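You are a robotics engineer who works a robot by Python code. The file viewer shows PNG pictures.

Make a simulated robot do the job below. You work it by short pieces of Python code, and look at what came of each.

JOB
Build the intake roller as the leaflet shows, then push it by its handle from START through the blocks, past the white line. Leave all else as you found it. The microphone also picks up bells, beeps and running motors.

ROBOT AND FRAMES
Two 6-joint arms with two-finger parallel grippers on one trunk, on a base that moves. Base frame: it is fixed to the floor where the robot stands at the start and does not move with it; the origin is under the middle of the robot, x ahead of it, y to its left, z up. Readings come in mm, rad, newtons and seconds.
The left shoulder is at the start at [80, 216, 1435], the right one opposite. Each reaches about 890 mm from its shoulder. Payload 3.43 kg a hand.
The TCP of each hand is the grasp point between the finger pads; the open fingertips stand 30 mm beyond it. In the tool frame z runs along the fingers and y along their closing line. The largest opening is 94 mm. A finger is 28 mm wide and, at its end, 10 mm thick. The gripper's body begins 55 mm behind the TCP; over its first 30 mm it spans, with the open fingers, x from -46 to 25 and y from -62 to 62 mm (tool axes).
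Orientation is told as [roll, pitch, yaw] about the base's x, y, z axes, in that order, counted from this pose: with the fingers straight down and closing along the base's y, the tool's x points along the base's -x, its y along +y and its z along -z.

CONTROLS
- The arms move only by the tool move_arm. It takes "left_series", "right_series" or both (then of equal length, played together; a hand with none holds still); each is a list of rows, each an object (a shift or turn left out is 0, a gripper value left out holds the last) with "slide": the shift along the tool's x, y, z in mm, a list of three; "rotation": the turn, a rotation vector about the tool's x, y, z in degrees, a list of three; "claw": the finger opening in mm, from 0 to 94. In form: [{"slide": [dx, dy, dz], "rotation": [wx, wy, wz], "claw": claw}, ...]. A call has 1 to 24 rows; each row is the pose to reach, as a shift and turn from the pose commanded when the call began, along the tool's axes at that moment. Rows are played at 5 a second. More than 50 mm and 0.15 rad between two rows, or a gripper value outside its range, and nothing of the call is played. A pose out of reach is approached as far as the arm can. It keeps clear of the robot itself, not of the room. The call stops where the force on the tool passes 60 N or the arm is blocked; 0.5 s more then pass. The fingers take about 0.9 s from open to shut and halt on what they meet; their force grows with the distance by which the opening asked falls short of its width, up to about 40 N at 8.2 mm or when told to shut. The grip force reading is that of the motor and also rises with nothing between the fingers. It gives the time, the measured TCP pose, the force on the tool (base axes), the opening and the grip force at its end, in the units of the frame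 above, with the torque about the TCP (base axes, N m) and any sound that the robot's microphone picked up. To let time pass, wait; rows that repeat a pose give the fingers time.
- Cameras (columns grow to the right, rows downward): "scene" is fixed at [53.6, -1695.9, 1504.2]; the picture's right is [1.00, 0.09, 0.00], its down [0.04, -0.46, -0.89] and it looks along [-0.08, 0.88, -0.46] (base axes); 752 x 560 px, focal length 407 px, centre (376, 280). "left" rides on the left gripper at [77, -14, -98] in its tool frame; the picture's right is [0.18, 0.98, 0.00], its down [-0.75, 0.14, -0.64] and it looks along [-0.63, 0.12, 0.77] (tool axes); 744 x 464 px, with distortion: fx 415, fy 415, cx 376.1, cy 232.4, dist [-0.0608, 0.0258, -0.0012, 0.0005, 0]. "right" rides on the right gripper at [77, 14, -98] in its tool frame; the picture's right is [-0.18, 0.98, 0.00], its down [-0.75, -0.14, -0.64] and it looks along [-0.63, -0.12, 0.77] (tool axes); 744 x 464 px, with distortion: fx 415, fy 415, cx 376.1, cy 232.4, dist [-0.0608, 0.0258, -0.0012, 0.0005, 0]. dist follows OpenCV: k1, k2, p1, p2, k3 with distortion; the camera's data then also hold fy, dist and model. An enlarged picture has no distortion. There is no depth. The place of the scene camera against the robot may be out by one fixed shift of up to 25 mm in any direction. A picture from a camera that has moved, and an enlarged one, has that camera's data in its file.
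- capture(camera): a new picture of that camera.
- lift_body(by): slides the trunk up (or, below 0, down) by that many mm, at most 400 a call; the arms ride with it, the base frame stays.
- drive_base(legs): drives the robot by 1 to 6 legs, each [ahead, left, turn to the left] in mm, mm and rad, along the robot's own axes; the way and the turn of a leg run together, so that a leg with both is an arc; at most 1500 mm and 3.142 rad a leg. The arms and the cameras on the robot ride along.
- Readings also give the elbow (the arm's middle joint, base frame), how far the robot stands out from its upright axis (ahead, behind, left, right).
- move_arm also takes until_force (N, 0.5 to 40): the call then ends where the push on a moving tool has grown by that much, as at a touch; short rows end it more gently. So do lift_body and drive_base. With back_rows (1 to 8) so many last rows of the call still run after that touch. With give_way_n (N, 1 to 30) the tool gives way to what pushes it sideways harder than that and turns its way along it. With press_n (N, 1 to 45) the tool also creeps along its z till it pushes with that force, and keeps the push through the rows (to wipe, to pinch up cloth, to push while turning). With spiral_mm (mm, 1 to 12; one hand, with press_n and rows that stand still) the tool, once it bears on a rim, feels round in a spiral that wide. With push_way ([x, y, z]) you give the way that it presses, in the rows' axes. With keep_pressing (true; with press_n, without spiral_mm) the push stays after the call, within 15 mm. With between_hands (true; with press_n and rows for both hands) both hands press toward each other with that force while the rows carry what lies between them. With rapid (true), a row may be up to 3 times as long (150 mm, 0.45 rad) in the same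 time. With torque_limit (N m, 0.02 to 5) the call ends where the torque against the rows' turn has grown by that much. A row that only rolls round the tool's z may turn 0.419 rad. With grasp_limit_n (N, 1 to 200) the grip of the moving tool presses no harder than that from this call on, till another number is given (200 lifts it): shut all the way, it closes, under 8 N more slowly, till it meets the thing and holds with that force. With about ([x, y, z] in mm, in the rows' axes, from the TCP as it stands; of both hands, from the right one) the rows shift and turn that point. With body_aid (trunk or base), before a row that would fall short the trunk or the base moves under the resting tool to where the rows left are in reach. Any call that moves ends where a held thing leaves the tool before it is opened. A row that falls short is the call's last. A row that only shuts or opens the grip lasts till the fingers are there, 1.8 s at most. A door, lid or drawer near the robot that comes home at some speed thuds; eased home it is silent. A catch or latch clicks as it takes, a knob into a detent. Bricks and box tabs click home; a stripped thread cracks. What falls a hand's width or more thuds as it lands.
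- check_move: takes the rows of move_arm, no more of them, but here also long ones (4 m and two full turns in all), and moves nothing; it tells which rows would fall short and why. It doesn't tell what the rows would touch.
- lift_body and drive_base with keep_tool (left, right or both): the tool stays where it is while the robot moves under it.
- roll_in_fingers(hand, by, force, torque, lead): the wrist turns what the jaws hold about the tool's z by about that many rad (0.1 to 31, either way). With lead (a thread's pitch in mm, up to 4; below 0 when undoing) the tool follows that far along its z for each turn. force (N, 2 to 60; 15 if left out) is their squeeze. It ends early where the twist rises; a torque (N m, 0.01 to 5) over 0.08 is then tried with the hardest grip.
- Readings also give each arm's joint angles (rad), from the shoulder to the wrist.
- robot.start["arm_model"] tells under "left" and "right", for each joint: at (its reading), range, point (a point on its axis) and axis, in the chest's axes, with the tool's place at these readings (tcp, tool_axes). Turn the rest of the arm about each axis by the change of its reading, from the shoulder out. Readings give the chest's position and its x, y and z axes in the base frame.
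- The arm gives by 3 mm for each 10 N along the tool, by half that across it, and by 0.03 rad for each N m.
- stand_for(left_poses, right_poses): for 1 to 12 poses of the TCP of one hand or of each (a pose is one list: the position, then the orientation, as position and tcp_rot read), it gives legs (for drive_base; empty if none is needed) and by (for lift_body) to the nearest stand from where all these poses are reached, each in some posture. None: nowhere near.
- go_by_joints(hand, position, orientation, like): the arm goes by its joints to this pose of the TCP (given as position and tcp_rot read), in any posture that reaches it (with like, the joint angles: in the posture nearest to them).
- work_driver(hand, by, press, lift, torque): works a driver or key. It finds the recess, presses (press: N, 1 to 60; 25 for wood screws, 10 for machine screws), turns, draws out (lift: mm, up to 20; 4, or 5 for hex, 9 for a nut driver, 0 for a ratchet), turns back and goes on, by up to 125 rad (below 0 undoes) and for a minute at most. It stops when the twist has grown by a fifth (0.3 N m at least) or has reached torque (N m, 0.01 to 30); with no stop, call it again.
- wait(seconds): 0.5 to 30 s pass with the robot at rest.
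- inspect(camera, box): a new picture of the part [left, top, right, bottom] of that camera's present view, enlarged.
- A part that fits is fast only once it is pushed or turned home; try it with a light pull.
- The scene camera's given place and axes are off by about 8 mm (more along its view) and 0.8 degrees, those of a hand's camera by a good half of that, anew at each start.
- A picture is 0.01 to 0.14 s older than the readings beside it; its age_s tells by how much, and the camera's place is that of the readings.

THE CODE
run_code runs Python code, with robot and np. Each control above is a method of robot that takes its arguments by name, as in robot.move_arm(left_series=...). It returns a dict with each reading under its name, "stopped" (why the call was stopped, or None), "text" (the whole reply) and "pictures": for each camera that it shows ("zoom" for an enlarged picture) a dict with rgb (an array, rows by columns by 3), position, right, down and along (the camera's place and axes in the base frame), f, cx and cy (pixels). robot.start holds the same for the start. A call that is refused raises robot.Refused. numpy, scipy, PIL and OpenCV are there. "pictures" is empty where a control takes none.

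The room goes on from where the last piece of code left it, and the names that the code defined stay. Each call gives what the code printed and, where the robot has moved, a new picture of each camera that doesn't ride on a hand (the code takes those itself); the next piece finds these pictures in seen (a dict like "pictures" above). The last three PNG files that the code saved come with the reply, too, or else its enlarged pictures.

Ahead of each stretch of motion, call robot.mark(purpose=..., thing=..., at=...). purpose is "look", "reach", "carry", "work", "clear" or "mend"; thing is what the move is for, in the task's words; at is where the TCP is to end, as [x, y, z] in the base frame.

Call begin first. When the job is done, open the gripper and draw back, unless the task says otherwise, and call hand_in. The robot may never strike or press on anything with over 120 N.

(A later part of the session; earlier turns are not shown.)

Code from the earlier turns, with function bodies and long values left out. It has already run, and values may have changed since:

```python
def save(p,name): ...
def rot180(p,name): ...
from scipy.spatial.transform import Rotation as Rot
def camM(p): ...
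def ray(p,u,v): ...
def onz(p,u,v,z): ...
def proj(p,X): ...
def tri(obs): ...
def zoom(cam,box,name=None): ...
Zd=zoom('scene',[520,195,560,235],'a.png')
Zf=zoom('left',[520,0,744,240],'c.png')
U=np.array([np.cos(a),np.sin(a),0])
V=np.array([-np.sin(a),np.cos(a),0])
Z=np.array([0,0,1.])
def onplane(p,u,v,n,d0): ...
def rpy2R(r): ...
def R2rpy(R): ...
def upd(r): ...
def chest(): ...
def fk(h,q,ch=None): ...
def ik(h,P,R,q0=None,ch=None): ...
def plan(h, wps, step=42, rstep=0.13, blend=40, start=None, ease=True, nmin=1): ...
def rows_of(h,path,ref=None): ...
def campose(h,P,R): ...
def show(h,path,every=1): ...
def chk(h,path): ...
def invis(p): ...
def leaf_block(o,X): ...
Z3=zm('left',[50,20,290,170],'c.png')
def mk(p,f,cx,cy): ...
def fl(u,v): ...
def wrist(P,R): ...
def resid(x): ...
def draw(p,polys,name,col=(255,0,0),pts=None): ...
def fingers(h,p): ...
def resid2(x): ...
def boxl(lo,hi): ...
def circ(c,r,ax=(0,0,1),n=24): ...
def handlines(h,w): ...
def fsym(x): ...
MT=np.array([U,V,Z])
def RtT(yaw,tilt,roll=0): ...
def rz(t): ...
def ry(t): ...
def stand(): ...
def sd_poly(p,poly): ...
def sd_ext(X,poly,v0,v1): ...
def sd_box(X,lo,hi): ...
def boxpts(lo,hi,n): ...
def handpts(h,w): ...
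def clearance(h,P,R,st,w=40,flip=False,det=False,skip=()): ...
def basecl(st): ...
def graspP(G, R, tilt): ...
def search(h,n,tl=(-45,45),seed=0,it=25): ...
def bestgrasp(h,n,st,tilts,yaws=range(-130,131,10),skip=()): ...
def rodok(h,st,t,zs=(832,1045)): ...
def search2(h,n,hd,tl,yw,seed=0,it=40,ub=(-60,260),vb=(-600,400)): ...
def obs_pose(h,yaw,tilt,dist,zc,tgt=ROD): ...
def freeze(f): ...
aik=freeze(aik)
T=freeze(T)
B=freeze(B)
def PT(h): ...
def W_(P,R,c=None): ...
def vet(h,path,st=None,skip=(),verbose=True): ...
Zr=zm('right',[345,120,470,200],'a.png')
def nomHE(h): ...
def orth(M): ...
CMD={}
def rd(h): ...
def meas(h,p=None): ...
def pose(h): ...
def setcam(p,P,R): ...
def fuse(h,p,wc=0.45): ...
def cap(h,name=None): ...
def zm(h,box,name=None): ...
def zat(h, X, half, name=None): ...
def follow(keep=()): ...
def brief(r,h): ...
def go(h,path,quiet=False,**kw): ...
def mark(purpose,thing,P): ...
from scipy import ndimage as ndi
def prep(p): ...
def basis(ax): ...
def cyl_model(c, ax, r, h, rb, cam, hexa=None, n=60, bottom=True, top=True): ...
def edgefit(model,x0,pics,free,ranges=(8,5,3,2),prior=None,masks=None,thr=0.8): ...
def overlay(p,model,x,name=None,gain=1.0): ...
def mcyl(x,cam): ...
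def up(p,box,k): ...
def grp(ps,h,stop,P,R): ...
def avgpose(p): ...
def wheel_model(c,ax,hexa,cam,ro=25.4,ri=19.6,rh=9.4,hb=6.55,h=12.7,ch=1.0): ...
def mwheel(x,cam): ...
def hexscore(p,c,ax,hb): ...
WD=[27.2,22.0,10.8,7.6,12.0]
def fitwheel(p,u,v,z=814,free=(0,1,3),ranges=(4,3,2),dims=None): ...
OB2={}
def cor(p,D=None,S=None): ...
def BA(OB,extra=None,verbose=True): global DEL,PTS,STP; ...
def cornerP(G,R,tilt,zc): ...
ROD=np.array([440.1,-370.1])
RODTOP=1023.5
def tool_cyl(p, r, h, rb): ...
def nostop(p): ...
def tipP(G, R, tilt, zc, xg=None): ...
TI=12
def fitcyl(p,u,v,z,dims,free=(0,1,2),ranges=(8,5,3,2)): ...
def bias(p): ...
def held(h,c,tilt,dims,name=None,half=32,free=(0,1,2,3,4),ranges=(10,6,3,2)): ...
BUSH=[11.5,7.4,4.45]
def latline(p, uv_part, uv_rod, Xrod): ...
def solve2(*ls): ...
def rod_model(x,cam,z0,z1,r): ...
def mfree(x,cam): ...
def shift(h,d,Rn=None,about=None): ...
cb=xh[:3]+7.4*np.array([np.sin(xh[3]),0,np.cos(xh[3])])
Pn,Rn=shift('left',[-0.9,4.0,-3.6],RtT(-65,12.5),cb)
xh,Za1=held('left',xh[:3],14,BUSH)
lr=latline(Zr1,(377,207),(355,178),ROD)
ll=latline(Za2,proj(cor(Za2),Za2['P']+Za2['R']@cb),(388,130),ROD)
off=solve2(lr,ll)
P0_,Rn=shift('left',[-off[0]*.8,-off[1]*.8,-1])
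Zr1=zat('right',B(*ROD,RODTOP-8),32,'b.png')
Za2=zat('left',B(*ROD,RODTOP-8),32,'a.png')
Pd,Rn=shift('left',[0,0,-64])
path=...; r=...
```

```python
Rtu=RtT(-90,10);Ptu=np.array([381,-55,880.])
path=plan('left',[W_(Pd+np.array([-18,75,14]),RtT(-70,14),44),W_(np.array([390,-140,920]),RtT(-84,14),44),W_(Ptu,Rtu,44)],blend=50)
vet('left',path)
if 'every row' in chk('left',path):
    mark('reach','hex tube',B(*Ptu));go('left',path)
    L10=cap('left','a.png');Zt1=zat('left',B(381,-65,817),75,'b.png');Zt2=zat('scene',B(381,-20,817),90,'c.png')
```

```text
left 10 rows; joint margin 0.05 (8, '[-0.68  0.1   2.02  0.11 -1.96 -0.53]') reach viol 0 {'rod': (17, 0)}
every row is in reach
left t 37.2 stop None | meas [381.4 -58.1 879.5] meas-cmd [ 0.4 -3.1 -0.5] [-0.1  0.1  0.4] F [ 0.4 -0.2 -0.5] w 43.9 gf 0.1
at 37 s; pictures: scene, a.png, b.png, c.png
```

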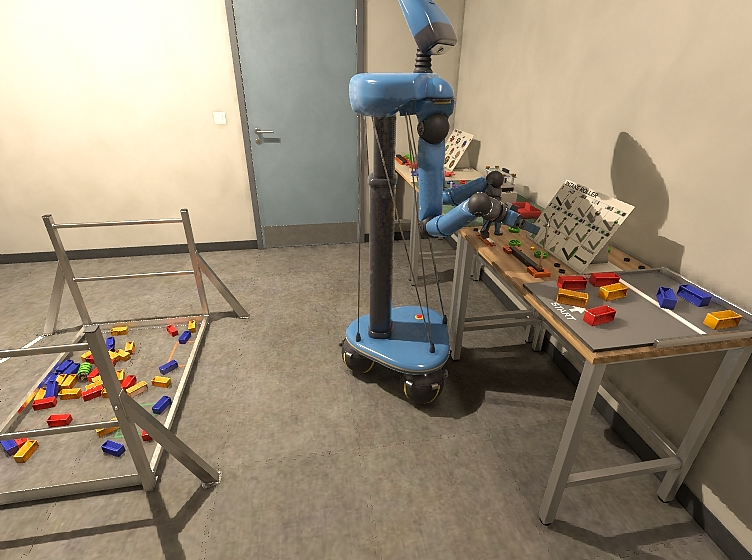

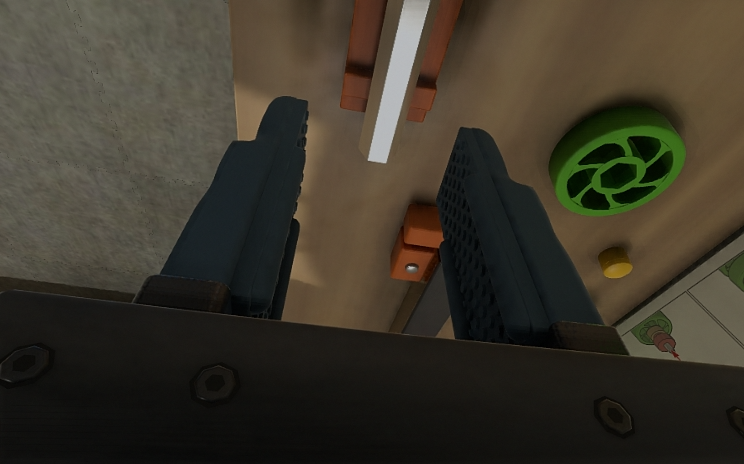

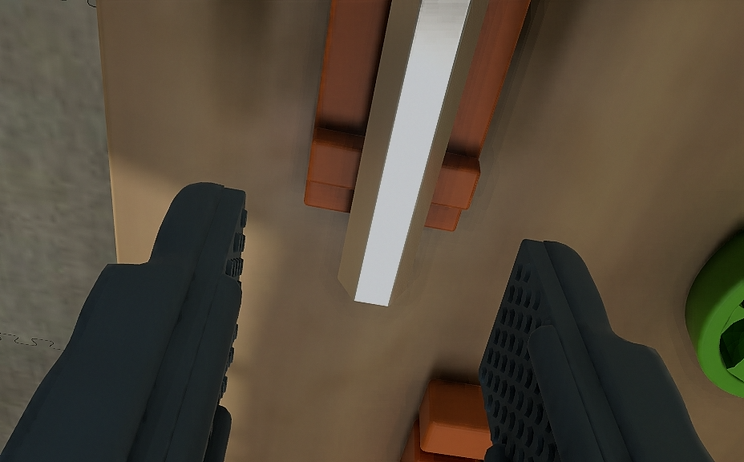

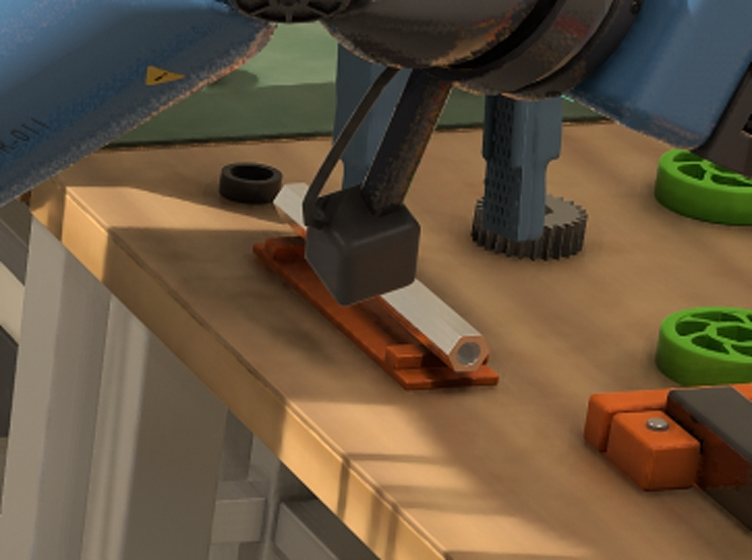

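```python
Zt1['stop']='L10'
A1,e1=tri([(cor(Zt1),355,301),(cor(Zt2),460,336)]);A2,e2=tri([(cor(Zt1),387,306),(cor(Zt2),480,334)]);print(T(A1),e1,T(A2),e2,np.linalg.norm(A1-A2))
zt_=(A1[2]+A2[2])/2
for z in(zt_,zt_-2):
    E1,E2,E3,E4=[T(onz(cor(Zt1),u,v,z)) for u,v in((355,301),(387,306),(421,0),(471,0))];print(z,E1,E2,E3,E4,np.linalg.norm(E1-E2),np.degrees(np.arctan2(*((E3+E4)-(E1+E2))[1::-1])))
print('far',T(onz(cor(Zt2),297,183,zt_)),'near',T(onz(cor(Zt2),470,335,zt_)))
print('vertices',[T(onz(cor(Zt1),u,v,zt_-7.2)) for u,v in((338,280),(412,283),(392,0),(491,0))])
print('support',[T(onz(cor(Zt1),u,v,808)) for u,v in((315,140),(307,180),(480,168),(470,205))])
```

```text
[381.6 -88.  822.8] [0.2 0.2] [389.  -87.9 823. ] [0. 0.] 7.438766809238063
822.9106961793746 [381.7 -88.  822.9] [389.  -88.  822.9] [381.6 -24.6 822.9] [389.5 -23.  822.9] 7.299652081406455 89.86292236351635
820.9106961793746 [382.  -89.7 820.9] [389.4 -89.7 820.9] [381.9 -25.3 820.9] [389.8 -23.7 820.9] 7.412168560045589 89.86292236351635
far [386.9  68.1 822.9] near [385.1 -88.  822.9]
vertices [array([377.6, -88.8, 815.7]), array([394.5, -86.2, 815.7]), array([377.6, -28.1, 815.7]), array([393.9, -24.9, 815.7])]
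support [array([368.1, -60. , 808. ]), array([367.5, -69.5, 808. ]), array([403.1, -59.5, 808. ]), array([403.6, -68.5, 808. ])]
at 37 s; pictures: none, as the robot has not moved
```

```python
bi=T(CMD['left'][0]-Zt1['meas'][0]);print(bi)
bi=np.array([-0.4,2.7,0.4])
Rg=RtT(-90,4);Pg=np.array([385.7,-39.5,806+30*np.cos(.07)+1.0])-np.array([0,-21*np.sin(.07),0])+bi
path=plan('left',[W_(Pg+np.array([0,0,20]),Rg,36),W_(Pg,Rg,32)],step=20,blend=10)
vet('left',path)
if 'every row' in chk('left',path):
    mark('reach','hex tube',B(*Pg));go('left',path)
    Zt3=zat('left',B(385.7,-45,816),45,'a.png')
    print([T(onz(cor(Zt3),*proj(cor(Zt3),B(385.5,-45,823)),823))])
    draw(Zt3,[[B(381.7,-88,823),B(381.7,0,823)],[B(389.2,-88,823),B(389.2,0,823)]]+fingers('left',Zt3),'a.png')
```

```text
[-0.9  3.   0.8]
left 4 rows; joint margin 0.03 (1, '[-0.66  0.07  1.98  0.05 -1.98 -0.6 ]') reach viol 0 {'table': (42, 3)}
every row is in reach
left t 38.8 stop None | meas [387.  -38.  836.2] meas-cmd [ 1.7 -2.6 -1.2] [-0.1 -0.   0.4] F [-0.6 -0.1  0.2] w 31.6 gf 0.0
[array([385.5, -45. , 823. ])]
at 39 s; pictures: scene, a.png
```

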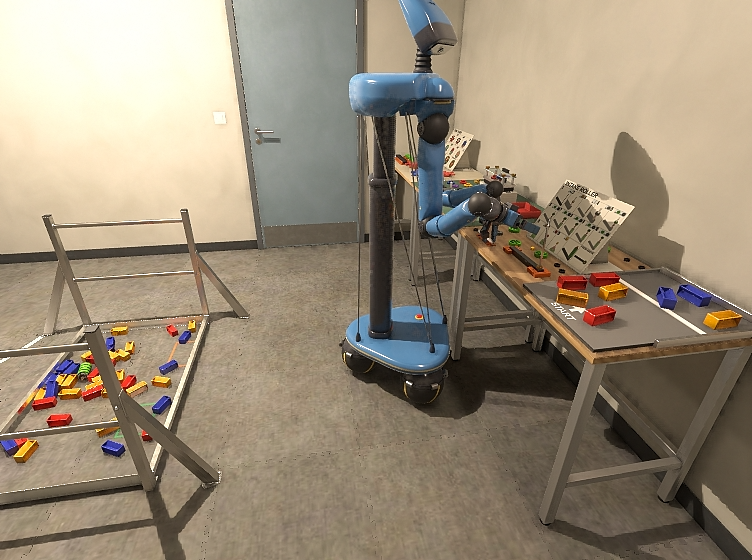

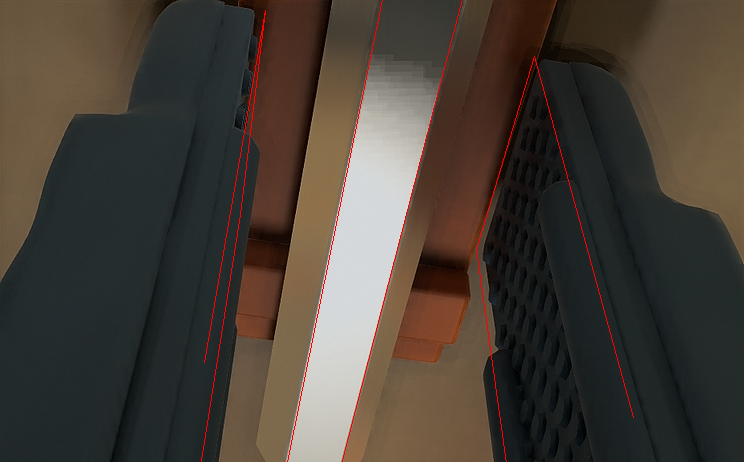

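```python
Pg2=Pg+np.array([-0.8,0,0])
r=go('left',[W_(Pg2,Rg,24),W_(Pg2,Rg,0),W_(Pg2,Rg,0)],grasp_limit_n=200)
Zt4=zat('left',B(385.7,-45,816),50,'a.png')
tube_ax=Rg.T@np.array([0,1.,0]);tube_c=Rg.T@(np.array([385.7,-40,816])-(Pg2-bi));tube_c[1]=0;tube_lo=tube_c+108.5*tube_ax;print(tube_ax,tube_c,tube_lo)
Rp=RtT(-88,94);Ph=np.r_[ROD,RODTOP+10]-Rp@tube_lo+np.array([-1,3,0.5])
path=plan('left',[W_(Pg2+np.array([0,-2,26]),RtT(-90,9),0),W_(np.array([400,-140,1020]),RtT(-89,48)),W_(Ph+np.array([-8,55,14]),RtT(-88,88)),W_(Ph,Rp)],blend=60,step=38)
vet('left',path);print([round((T(P)+MT@R@tube_lo)[2]) for P,R,c in path]);print([np.round(aik('left',T(P),MT@R,stand())[0][4:],2).tolist() for P,R,c in path[-6:]])
ins=[W_(Ph-[0,0,z],Rp,0) for z in range(0,200,20)];vet('left',ins,skip=('rod',));print([np.round(aik('left',T(P),MT@R,stand())[0][4:],2).tolist() for P,R,c in ins])
```

```text
left t 40.0 stop None | meas [385.5 -38.6 837.2] meas-cmd [ 1.  -3.2 -0.1] [-0.1  0.   0.3] F [ 1.  -1.5  0. ] w 14.5 gf 39.8
[ 1.   0.  -0.1] [-0.5  0.  21. ] [107.7   0.   13.4]
left 15 rows; joint margin 0.08 (0, '[-0.64  0.04  2.    0.09 -1.93 -0.6 ]') reach viol 0 {}
[829, 846, 861, 878, 895, 913, 931, 949, 967, 986, 1007, 1029, 1041, 1037, 1034]
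[[0.62, -1.27, -0.46], [0.66, -1.14, -0.48], [0.71, -1.0, -0.52], [0.78, -0.85, -0.59], [0.88, -0.71, -0.71], [0.93, -0.67, -0.77]]
left 10 rows; joint margin 0.93 (0, '[-0.73  0.45  1.64  0.93 -0.67 -0.77]') reach viol 0 {}
[[0.93, -0.67, -0.77], [0.99, -0.63, -0.84], [1.05, -0.6, -0.92], [1.13, -0.58, -1.01], [1.21, -0.56, -1.11], [1.3, -0.54, -1.22], [1.4, -0.52, -1.33], [1.51, -0.52, -1.46], [1.62, -0.52, -1.59], [1.73, -0.52, -1.72]]
at 40 s; pictures: scene, a.png
```

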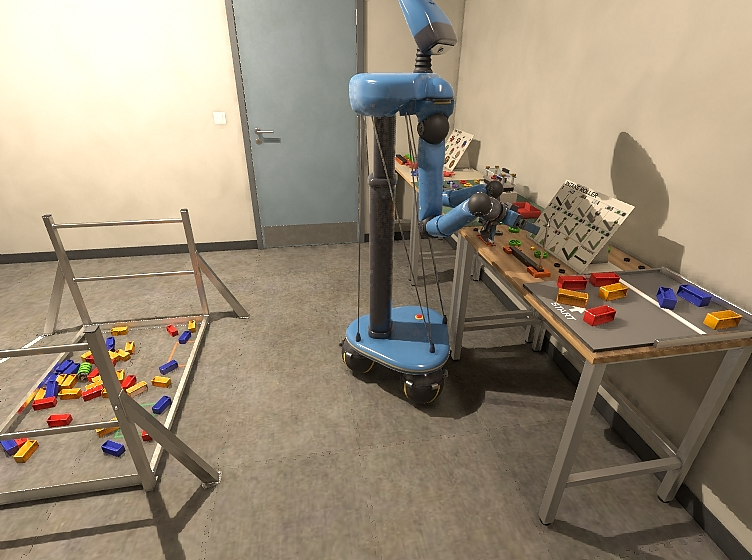

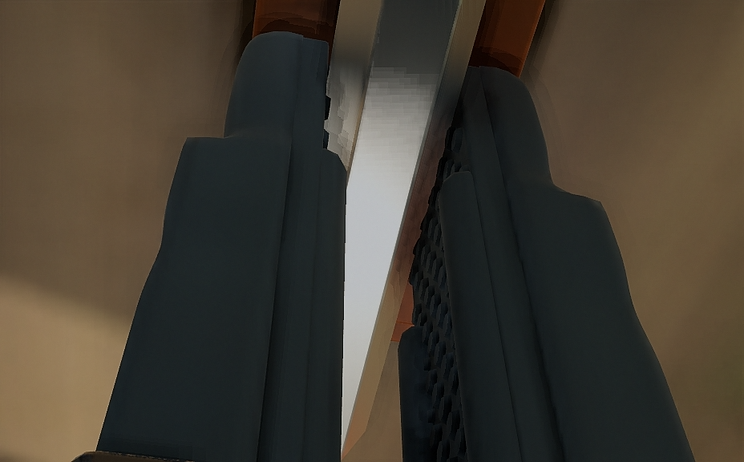

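```python
if 'every row' in chk('left',path):
    mark('carry','hex tube',B(*Ph));r=go('left',path)
    if not r['stopped']:
        Zr1=zat('right',B(*ROD,RODTOP+8),32,'a.png');Zr2=zat('right',B(*ROD,RODTOP+45),110,'b.png');Zs1=zat('scene',B(*ROD,RODTOP+70),130,'c.png');Zs2=zat('scene',B(*ROD,RODTOP+6),60);L11=cap('left')
```

```text
every row is in reach
left t 43.5 stop None | meas [ 438.8 -349.4 1139.3] meas-cmd [ 0.4 -3.2 -1.3] [0.1 0.  0.3] F [ 0.4 -0.4 -0.2] w 14.5 gf 40.2
at 43 s; pictures: scene, a.png, b.png, c.png
```

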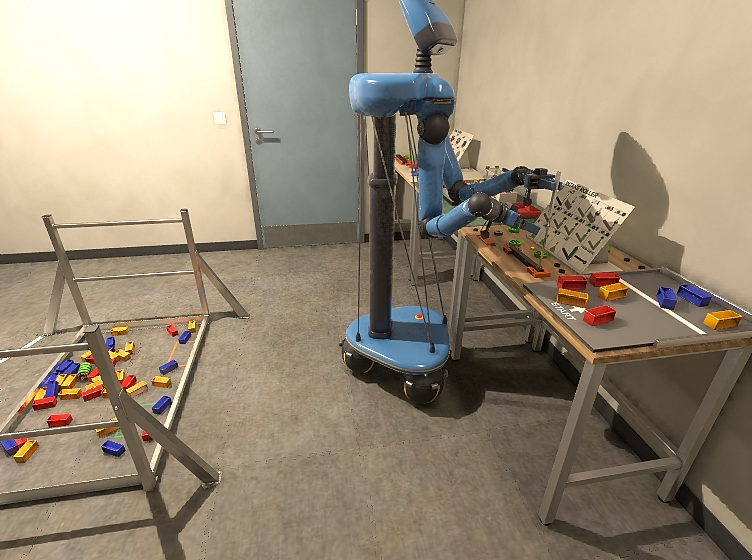

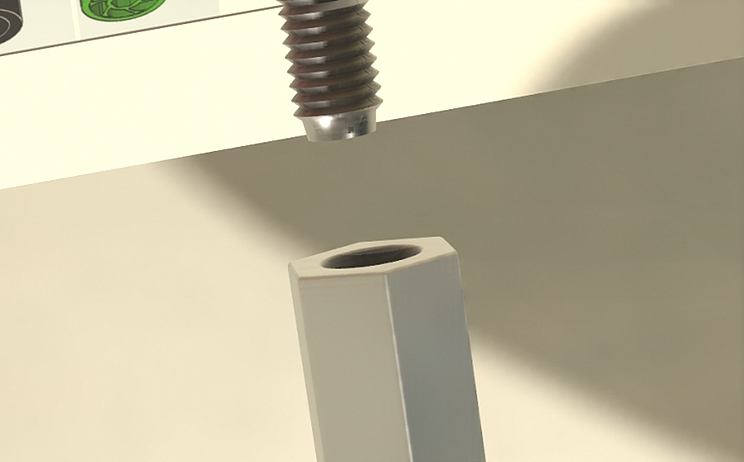

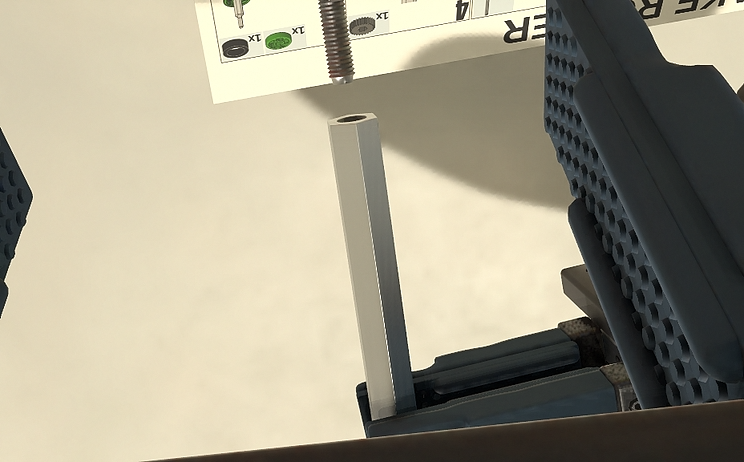

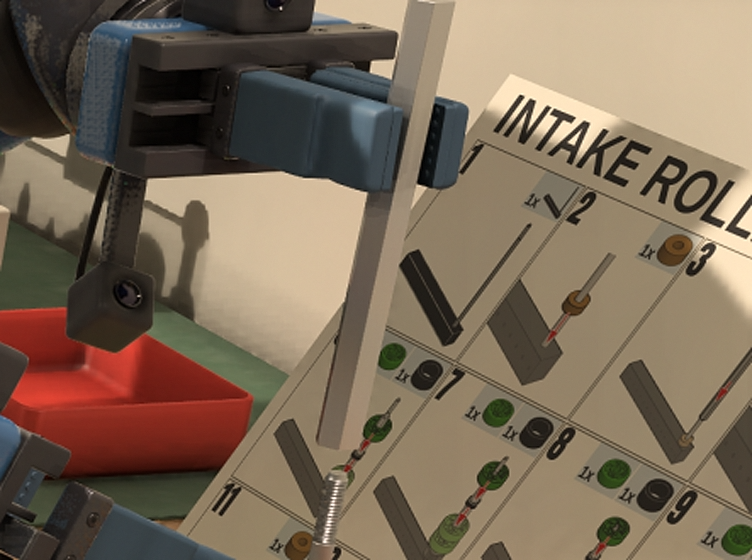

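```python
def hex_model(c,ax,an,af,z0,z1,cam,end=True,rb=None):
    # c: centre of one end; long edges from z0 to z1 along ax (only the ones facing the camera or on the outline)
    ax,e1,e2=basis(ax);rv=af/np.sqrt(3);w=cam-c;Ps=[];Ts=[]
    nn=[np.cos(an+k*np.pi/3)*e1+np.sin(an+k*np.pi/3)*e2 for k in range(6)]
    vs=[rv*(np.cos(an+(k+.5)*np.pi/3)*e1+np.sin(an+(k+.5)*np.pi/3)*e2) for k in range(6)]
    o=np.argsort([-(v@w) for v in vs])[:4];o=sorted(o,key=lambda k:np.cross(w,vs[k])@ax)
    for k in o:
        for z in np.linspace(z0,z1,12): Ps.append(c+vs[k]+z*ax);Ts.append(ax)
    if end:
        for k in range(6):
            tt=np.cross(ax,nn[k])
            for f in(-.35,-.12,.12,.35): Ps.append(c+nn[k]*af/2+f*rv*tt);Ts.append(tt)
    if rb:
        for t in np.linspace(0,2*np.pi,24,endpoint=False): rr=np.cos(t)*e1+np.sin(t)*e2;Ps.append(c+rb*rr);Ts.append(np.cross(ax,rr))
    return np.array(Ps),np.array(Ts)
def mtube(x,cam,L=85): return hex_model(B(*x[:3]),Z+x[3]*U+x[4]*V,x[5],x[6],2,L,cam,rb=x[7])
lr=latline(Zr1,(372,256),(342,135),ROD);print(lr)
save(Zs2,'c.png')
x0=np.r_[440.5,-368.5,1034,0,0,np.radians(32),14.2,4.5]
x,e=edgefit(mtube,x0,[Zr1,Zr2],(0,1,2,4,5,6,7),ranges=(16,8,4,2),prior=lambda z:(z[0]-440.5)*3);print(np.round(x,3).tolist(),np.degrees(x[3:6]),e)
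overlay(Zr2,mtube,x,'a.png')
def msil(x,cam): return hex_model(B(*x[:3]),Z+x[3]*U+x[4]*V,x[5],x[6],3,85,cam,end=False)
xs,e=edgefit(msil,x,[Zs1],(0,3),ranges=(8,4,2));print(np.round(xs,3).tolist(),np.degrees(xs[3]),e);overlay(Zs1,msil,xs,'b.png')
Zs3=zat('scene',B(*ROD,915),130)
def mrod(x,cam):
    Pm,Tm=rod_model(x,cam,845,990,x[2]);return Pm+np.outer(Pm[:,2]-1023,U*x[3]),Tm
xr,e=edgefit(mrod,np.r_[ROD,4,0],[Zs3],(0,2,3),ranges=(8,4,2));print('rod in scene',np.round(xr,3).tolist(),np.degrees(xr[3]),e)
Zr3=zat('right',B(*ROD,980),80)
def mrod2(x,cam):
    Pm,Tm=rod_model(x,cam,935,994,x[2]);return Pm+np.outer(Pm[:,2]-1023,V*x[3]),Tm
xr2,e=edgefit(mrod2,np.r_[ROD,4,0],[Zr3],(1,2,3),ranges=(8,4,2));print('rod in right',np.round(xr2,3).tolist(),np.degrees(xr2[3]),e)
```

```text
(array([-0.1,  1. ]), np.float64(1.0714610400702198), np.float64(10.872566383600745))
[440.5, -369.817, 1034.639, 0.0, -0.002, 0.539, 13.859, 4.386] [ 0.  -0.1 30.9] 0.24127116191871784
[438.247, -369.817, 1034.639, -0.004, -0.002, 0.539, 13.859, 4.386] -0.22526035718130794 0.2028929485062918
rod in scene [440.451, -370.1, 3.953, -0.003] -0.1920434779405028 0.28827942444179355
rod in right [440.1, -370.729, 3.864, 0.004] 0.2208514983703987 0.252726669763018
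at 43 s; pictures: c.png, a.png, b.png
```

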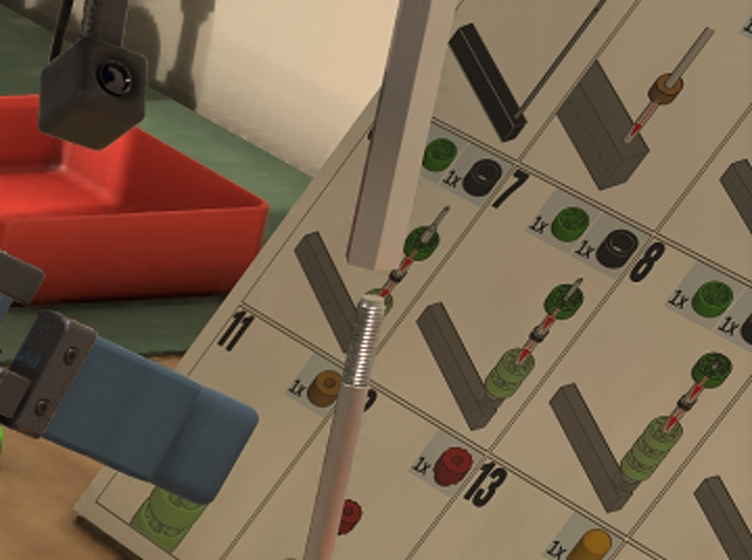

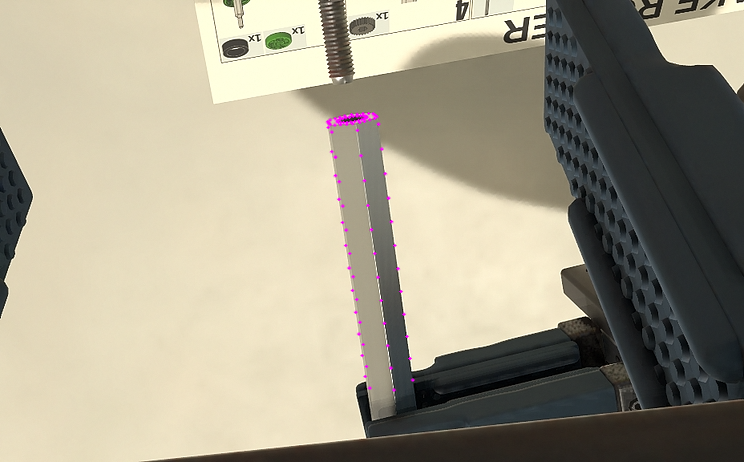

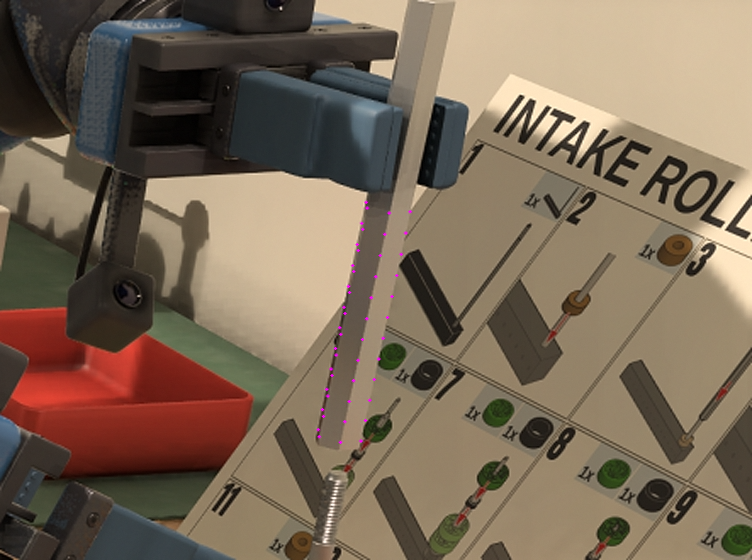

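```python
def nrm(p,X):
    w=np.array(X[:2])-T(cor(p)['position'])[:2];w/=np.linalg.norm(w);return np.array([-w[1],w[0]])
RODR_=np.array([440.1,-370.75]);RODS_=np.array([440.45,-370.1])
def tube_off(x):
    Zr1=zat('right',B(*ROD,RODTOP+14),40,'a.png');Zs1=zat('scene',B(*ROD,RODTOP+45),80,'b.png')
    def mt(x,cam): return hex_model(B(*x[:3]),Z+x[3]*U+x[4]*V,x[5],x[6],2,30,cam,rb=x[7])
    xr,e=edgefit(mt,x,[Zr1],(1,2,5),ranges=(16,8,4,2));xs,e2=edgefit(msil,xr,[Zs1],(0,),ranges=(8,4,2))
    n1,n2=nrm(Zr1,ROD),nrm(Zs1,ROD);off=solve2((n1,n1@(xr[:2]-RODR_)),(n2,n2@(xs[:2]-RODS_)));print('off',off,'z',xr[2],e,e2);return off,xr
Pn,Rn=shift('left',[1.8,-0.8,-8.5]);go('left',plan('left',[W_(Pn,Rn,0)],nmin=2))
off,xr=tube_off(x+np.r_[0,-.8,-8.5,0,0,0,0,0])
```

```text
left t 44.2 stop None | meas [ 440.5 -350.7 1131.2] meas-cmd [ 0.4 -3.7 -0.9] [ 0.1 -0.   0.2] F [-0.7  0.2 -0.2] w 14.5 gf 39.3
off [ 0.  -0.6] z 1025.5811455890887 0.3146066495667979 0.24782897317272973
at 44 s; pictures: scene, a.png, b.png
```

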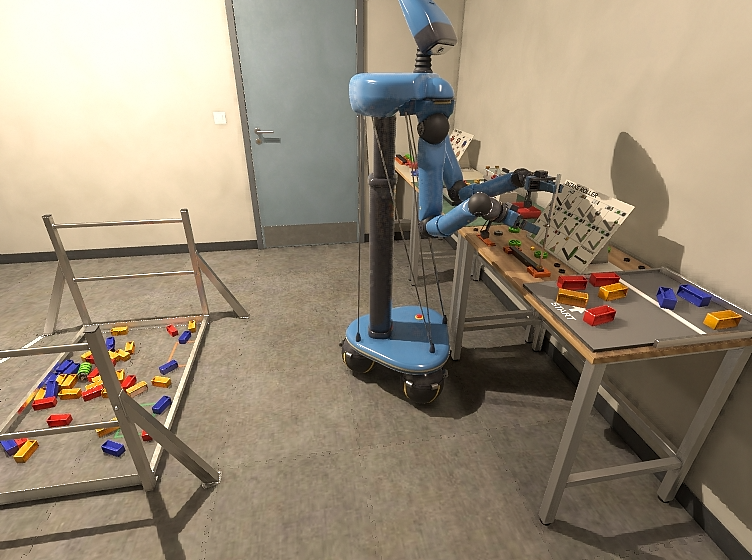

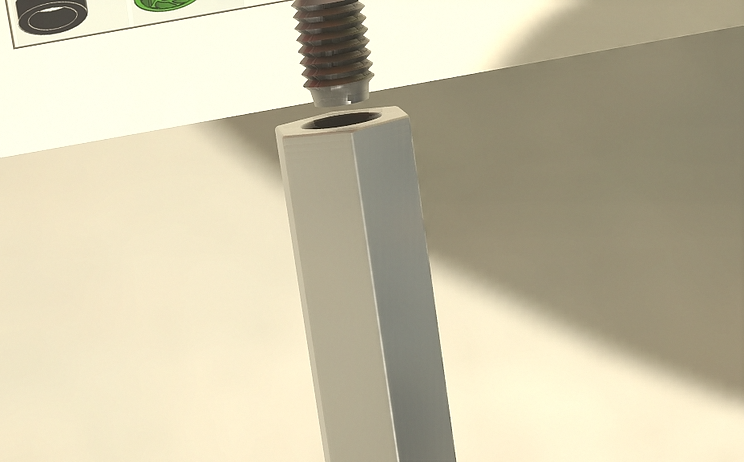

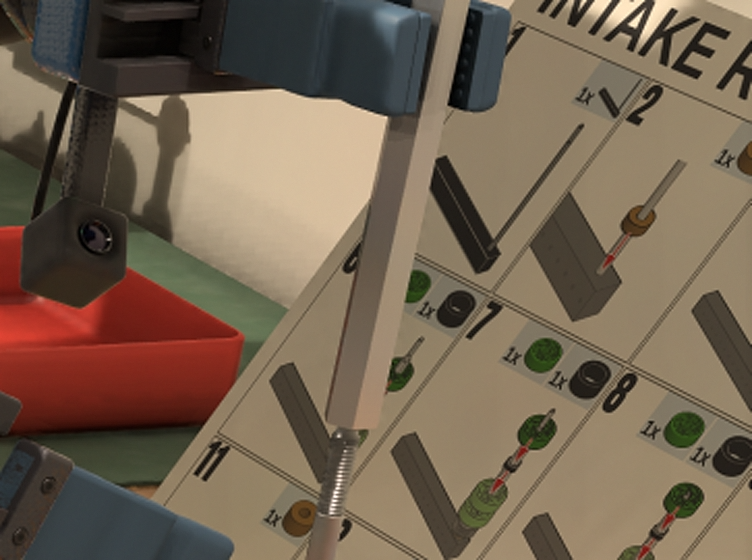

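```python
P0_,Rn=shift('left',[0,0.4,-1])
mark('carry','hex tube',B(*(P0_-[0,0,180])))
r=go('left',[W_(P0_+np.array([0,0,-z]),Rn,0) for z in(0,1.5,3.5,6,10,15,20,25,30,35)],until_force=6)
if not r['stopped']:
    r=go('left',plan('left',[W_(P0_-[0,0,110],Rn,0)],step=14),until_force=8)
    print(r['left_ft_torque'])
zoom('scene',[500,190,590,280],'a.png');None
```

```text
left t 46.7 stop None | meas [ 442.2 -349.5 1095.2] meas-cmd [ 2.  -2.9 -0.8] [-0.  -0.   0.4] F [0.2 0.  0.3] w 14.5 gf 40.2
left t 50.2 stop None | meas [ 442.2 -348.8 1020.5] meas-cmd [ 2.  -2.2 -0.5] [0.2 0.1 0.3] F [-0.5  0.2  0. ] w 14.5 gf 40.0
[-0.02, -0.01, -0.01]
at 50 s; pictures: scene, a.png
```

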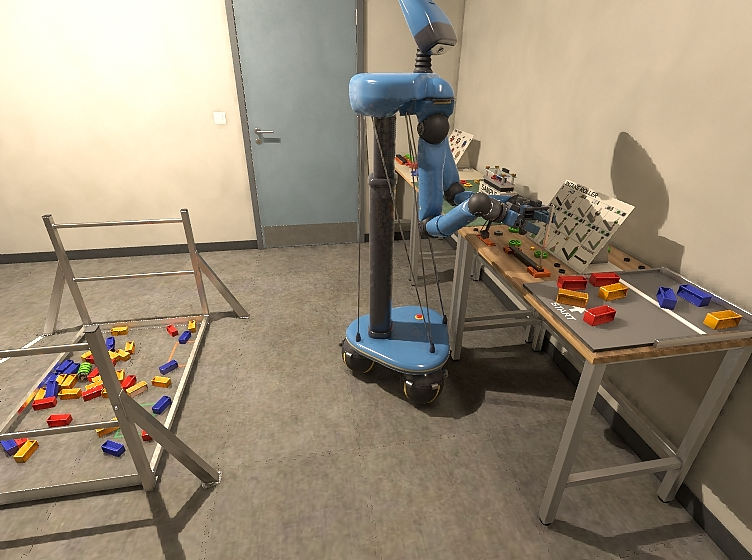

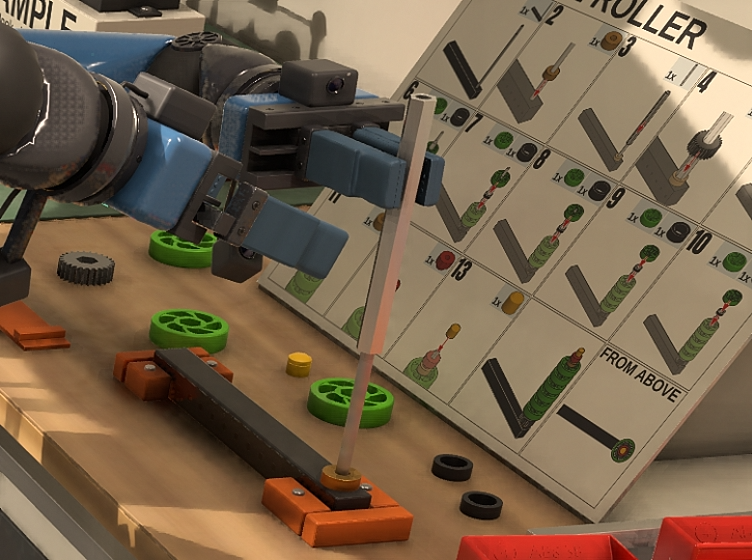

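```python
r=go('left',plan('left',[W_(P0_-[0,0,180],Rn,0)],step=16))
if not r['stopped']:
    Pe,Re=PT('left');mark('clear','hex tube',B(*Pe));go('left',[W_(Pe,Re,40)])
def gear_model(c,ax,an,cam,hb=7.5):
    return cyl_model(c,ax,1,0,hb,cam,hexa=an,top=False,bottom=False)[0][:-12],cyl_model(c,ax,1,0,hb,cam,hexa=an,top=False,bottom=False)[1][:-12]
def mgear(x,cam): return gear_model(B(*x[:3]),Z,x[3],cam,x[4])
for p,u,v in((Z3,172,227),(Zf,643,128)):
    c=onz(cor(p),u,v,812);x,e=edgefit(mgear,np.r_[T(c),hexscore(p,c,Z,7.5),7.5],[p],(0,1,3,4),ranges=(4,3,2));print(np.round(x,2).tolist(),np.degrees(x[3])%60,e)
print([np.linalg.norm(onz(cor(Z3),u,v,812)-onz(cor(Z3),172,227,812)) for u,v in((75,205),(267,236),(185,295),(140,153))])
zoom('scene',[505,205,575,285],'a.png');None
```

```text
left t 51.7 stop None | meas [ 441.5 -349.1  951. ] meas-cmd [ 1.3 -2.5 -0. ] [ 0.1 -0.1  0.1] F [0.  0.4 0.6] w 14.5 gf 40.4
left t 52.4 stop None | meas [ 442.4 -349.2  951.1] meas-cmd [ 2.2 -2.6  0.1] [ 0.  -0.1  0.2] F [-0.2 -0.  -0.1] w 39.6 gf 0.0
[476.81, 52.0, 812.0, 1.01, 7.36] 57.63700815756952 0.06830312442280363
[477.2, 52.81, 812.0, 1.01, 7.37] 58.08629847991927 0.04171338510869241
[np.float64(20.210172620337627), np.float64(21.291238654509044), np.float64(20.90852464102522), np.float64(20.291603158209046)]
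at 52 s; pictures: scene, a.png
```

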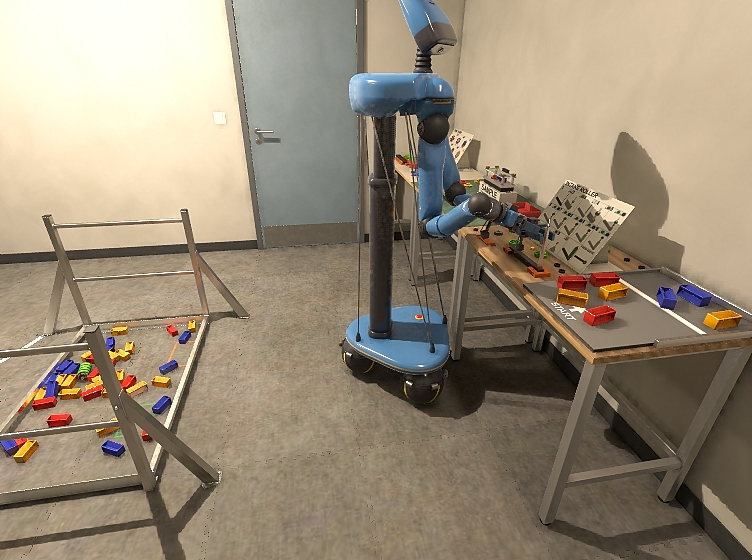

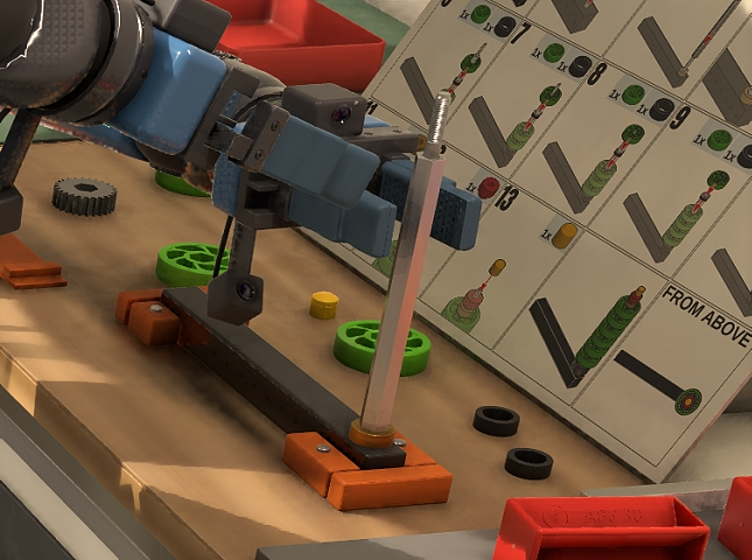

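```python
def tube_state(an=31,name=None,zlo=-25):
    p=zat('right',B(*ROD,1000),45)
    def mt(x,cam):
        Pm,Tm=hex_model(B(*x[:3]),Z,x[3],13.9,zlo,-1.5,cam,end=False);return Pm,Tm
    best=None
    for a0 in range(0,60,10):
        x,e=edgefit(mt,np.r_[440.1,-370.7,994,np.radians(a0)],[p],(1,3),ranges=(6,3,2))
        q=cor(p);Pm,Tm=mt(x,q['position']);uv=proj(q,Pm);im=prep(p)
        g=np.linalg.norm(np.stack([ndi.map_coordinates(im[:,:,c],[uv[:,1],uv[:,0]+1.5],order=1)-ndi.map_coordinates(im[:,:,c],[uv[:,1],uv[:,0]-1.5],order=1) for c in range(3)]),axis=0).reshape(4,-1)
        sc=np.log(np.median(g,1)+.3).sum()
        if best is None or sc>best[0]: best=(sc,x,e)
    _,x,e=best;print('tube v',round(x[1],2),'angle',round(np.degrees(x[3])%60,1),'err',round(e,2))
    if name: overlay(p,mt,x,name)
    return x,p
xt,pt=tube_state(name='a.png')
TUBEA=np.degrees(xt[3])%60
def wrap60(x): return (x+30)%60-30
yg=-65-wrap60(TUBEA-57.8);print('pick heading',yg)
BI=np.array([-1.2,2.8,0.5])
Rg=RtT(yg if yg>-70 else yg+60,TI);print(Rg[:,1]);Ppre=tipP((477,52.4),Rg,TI,832)+BI
Pe,Re=PT('left')
path=plan('left',[W_(Pe+np.array([0,45,12]),RtT(-87,88),44),W_(np.array([455,-120,955]),RtT(-65,48),58),W_(Ppre,Rg,62)],blend=50)
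vet('left',path);chk('left',path)
```

```text
tube v -370.04 angle 36.4 err 0.38
pick heading -43.5933097196415
[0.7 0.7 0. ]
left 15 rows; joint margin 0.15 (14, '[-0.32 -0.02  2.08  0.03 -1.86 -0.14]') reach viol 0 {}
every row is in reach
at 52 s; pictures: scene, a.png
```

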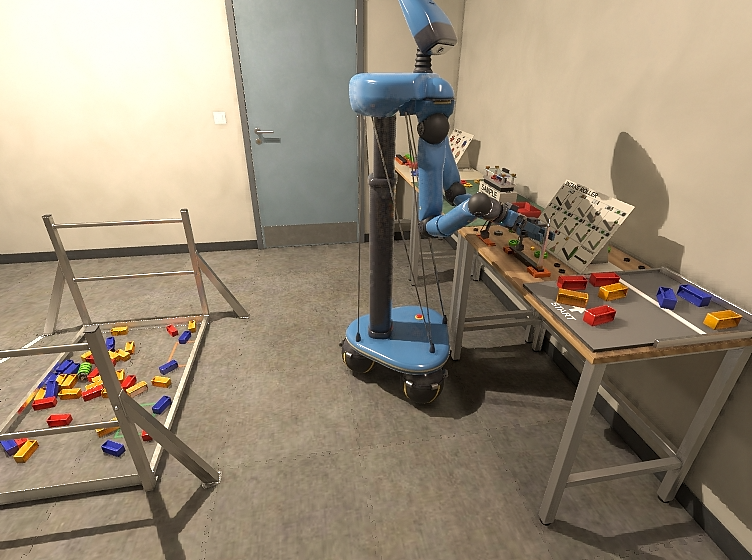

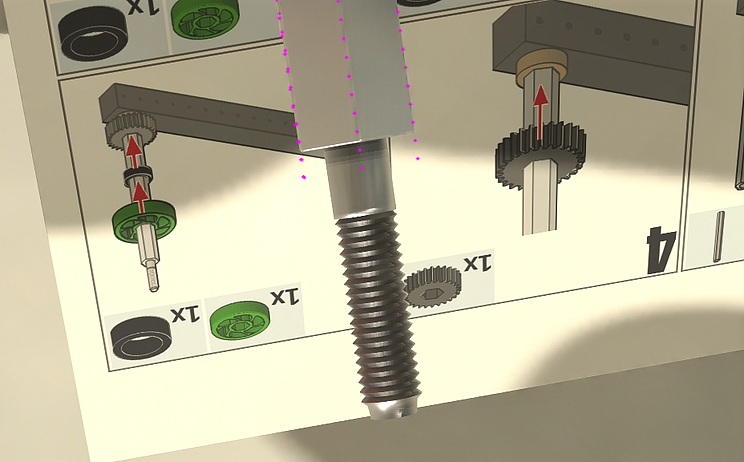

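```python
TUBETOP=988.
mark('reach','gear',B(*Ppre));go('left',path)
Zg1=zat('left',B(477,52.4,812),45)
c=onz(cor(Zg1),*proj(cor(Zg1),B(477,52.4,812)),812)
xg,e=edgefit(mgear,np.r_[T(c),np.radians(57.8),7.36],[Zg1],(0,1,3,4),ranges=(16,10,5,2));print(np.round(xg,2).tolist(),np.degrees(xg[3])%60,e);overlay(Zg1,mgear,xg,'a.png',1.3);print(bias(Zg1))
```

```text
left t 56.2 stop None | meas [476.5  51.9 865.7] meas-cmd [ 0.4 -3.   1. ] [0.1 0.1 0.4] F [-0.   0.2  0.1] w 61.7 gf 0.2
[477.38, 53.83, 812.0, 1.01, 7.39] 57.87254386389074 0.16430832508666326
[-0.4  2.  -0.4]
at 56 s; pictures: scene, a.png
```

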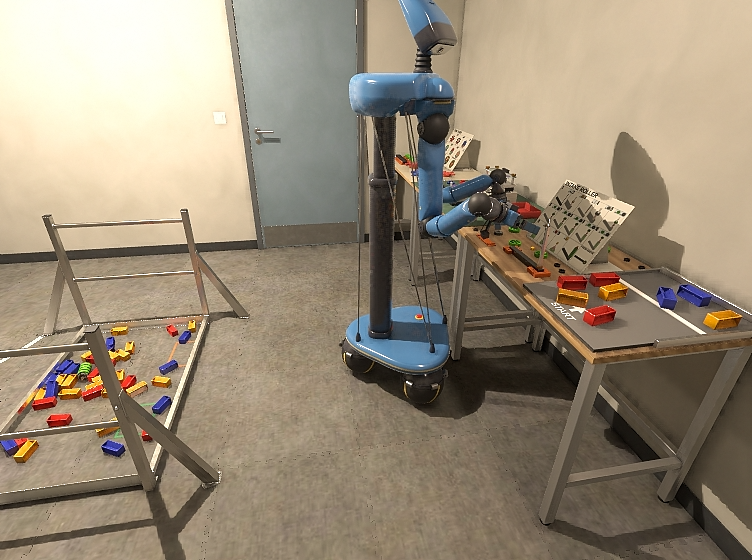

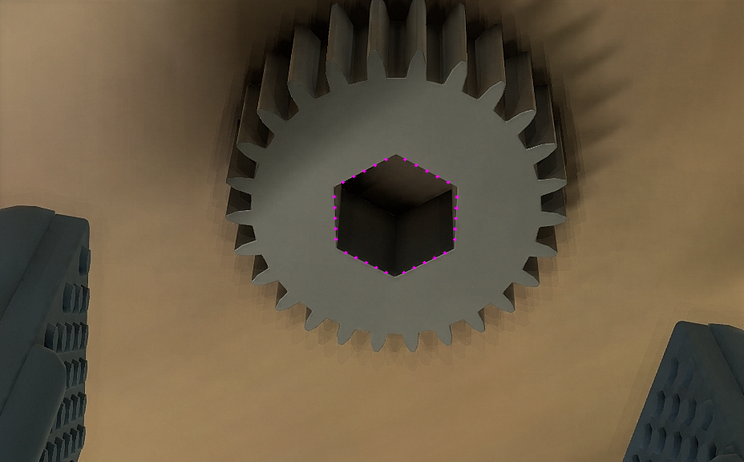

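```python
def descend_grip(h,p,G,R,tilt,zc,wopen,force,thing,xg=None,purpose='reach'):
    Pg=tipP(G,R,tilt,zc,xg)+bias(p)
    path=plan(h,[W_(Pg+np.array([0,0,14]),R,wopen),W_(Pg,R,wopen)],step=16,blend=8)
    mark(purpose,thing,B(*Pg));r=go(h,path+[W_(Pg,R,0),W_(Pg,R,0)],grasp_limit_n=force);return Pg
Pg=descend_grip('left',Zg1,xg[:2],Rg,TI,800.6,56,25,'gear',xg=4)
def toolax(p,x): return p['R']@(Rot.from_rotvec([x[4]*np.cos(x[3]),0,-x[4]*np.sin(x[3])]).as_matrix()@np.array([-np.sin(x[3]),0,-np.cos(x[3])]))
def hexrel(p,ax,an):
    # hex angle relative to the tool's y axis <-> absolute angle in basis(ax)
    ax,e1,e2=basis(ax);y=p['R'][:,1];return an+np.arctan2(y@e2,y@e1)
def tool_gear(p):
    def m(x,cam): ax=toolax(p,x);return gear_model(p['P']+p['R']@x[:3],ax,hexrel(p,ax,x[5]),cam,x[6])
    return m
def tool_wheel(p):
    def m(x,cam): ax=toolax(p,x);return wheel_model(p['P']+p['R']@x[:3],ax,hexrel(p,ax,x[5]),cam,*WD)
    return m
def held2(h,mk_,x0,free,name=None,half=40,ranges=(14,8,4,2),prior=None):
    P,R=CMD[h];p=zat(h,P+R@np.array(x0[:3]),half);m=mk_(p)
    x,e=edgefit(m,x0,[p],free,ranges=ranges,prior=prior)
    print('in tool',np.round(x[:3],2).tolist(),'lean',np.round(np.degrees(x[3:5]),1).tolist(),'hexrel',round(np.degrees(x[5])%60,1),np.round(x[6:],2).tolist(),'err',round(e,2))
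    if name: overlay(p,m,x,name,1.3)
    return x,p
c0=Rg.T@(xg[:3]-(Pg-bias(Zg1)));c0[1]=0
xh,p=held2('left',tool_gear,np.r_[c0,np.radians(TI),0,np.radians(57.8-(yg+90)),7.37],(0,1,2,5),'a.png')
```

```text
left t 58.6 stop None | meas [476.5  54.8 833. ] meas-cmd [ 0.6 -2.1  0.7] [0.1 0.1 0.4] F [-1.1  0.6  0.7] w 41.0 gf 22.8
in tool [2.1, -0.33, 19.25] lean [12.0, 0.0] hexrel 11.2 [7.37] err 0.18
at 59 s; pictures: scene, a.png
```

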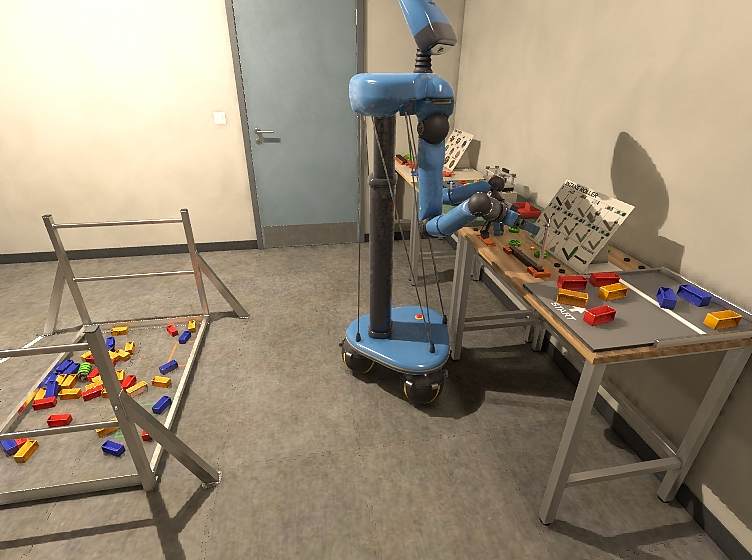

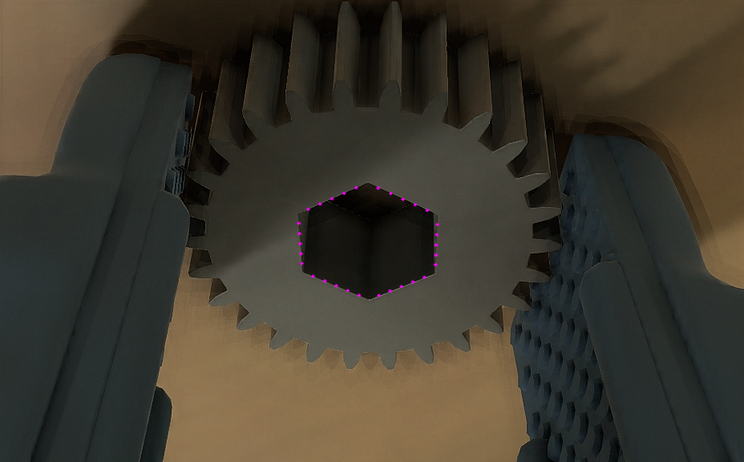

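```python
ROD=np.array([440.6,-369.8])
def relieve(h,path,lim=-1.95):
    st=stand();need=[]
    for P,R,c in path:
        dl=0
        while dl<0.6 and aik(h,T(P),MT@R@ry(-dl),st)[0][5]<lim: dl+=0.01
        need.append(dl)
    need=np.array(need);n=len(need)
    if need.max()==0: return path
    env=np.array([max(need[j]-0.05*abs(i-j) for j in range(n)) for i in range(n)]).clip(0)
    env=np.maximum(np.convolve(np.r_[0,env,0],[.25,.5,.25],'valid'),need);env[-1]=need[-1] if need[-1]>0.05 else 0
    return [(P,R@ry(-e),c) for (P,R,c),e in zip(path,env)]
def rowsok(h,path):
    P,R=CMD[h];m=[0,0]
    for P2,R2,c in path: m=[max(m[0],np.linalg.norm(P2-P)),max(m[1],Rot.from_matrix(R2@R.T).magnitude())];P,R=P2,R2
    return m[0]<=50 and m[1]<=0.15,m
def run(h,path,purpose,thing,skip=(),minc=8,**kw):
    c,mm,vv=vet(h,path,skip=skip);ok,m=rowsok(h,path)
    t=robot.check_move(**{h+'_series':rows_of(h,path[:24])})['text']
    if c<minc or not ok or 'every row' not in t: print('NOT RUN',c,m,t);raise SystemExit
    mark(purpose,thing,path[-1][0]);r=go(h,path,**kw)
    if r['stopped']: raise SystemExit
    return r
def carry_path(h,xh,hgt,Rp,zbot,via=None,bi=None,step=38):
    P,R=PT(h);bi=BI if bi is None else bi
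    Pf=np.r_[ROD,zbot+hgt]-Rp@xh[:3]+bi;Pt=Pf.copy();Pt[2]+=RODTOP+7-zbot
    dirn=(P-Pt)[:2];dirn/=np.linalg.norm(dirn)
    wps=[W_(P+np.array([0,0,30]),R)]+[W_(np.array(v,float),Rot.from_matrix(np.array([R,Rp])).mean().as_matrix()) for v in(via or [])]+[W_(Pt+np.r_[dirn*70,12],Rp),W_(Pt+np.r_[0,0,5],Rp)]
    p1=plan(h,wps,blend=45,step=step)
    zs=Pt[2]+5-Pf[2];p2=plan(h,[W_(Pf,Rp)],step=16,start=p1[-1][:2])
    return relieve(h,p1)+p2
Rp=RtT(-65,TI)
path=carry_path('left',xh,12,Rp,TUBETOP+4,via=[(490,-130,945)])
run('left',path,'carry','gear')
xh,Za1=held2('left',tool_gear,xh,(0,1,2,5),'a.png');Zr1=zat('right',B(*ROD,1003),40,'b.png')
```

```text
left 19 rows; joint margin 0.06 (8, '[-0.71  0.55  1.7   0.01 -1.95 -0.01]') reach viol 0 {'rod': (14, 18)}
left t 62.7 stop None | meas [ 440.7 -368.9 1022.4] meas-cmd [ 1.8 -3.8 -1.4] [ 0.  -0.1  0.3] F [ 0.7 -0.1  0.9] w 41.0 gf 22.3
in tool [1.89, -0.35, 19.53] lean [12.0, 0.0] hexrel 11.0 [7.37] err 0.4
at 63 s; pictures: scene, a.png, b.png
```

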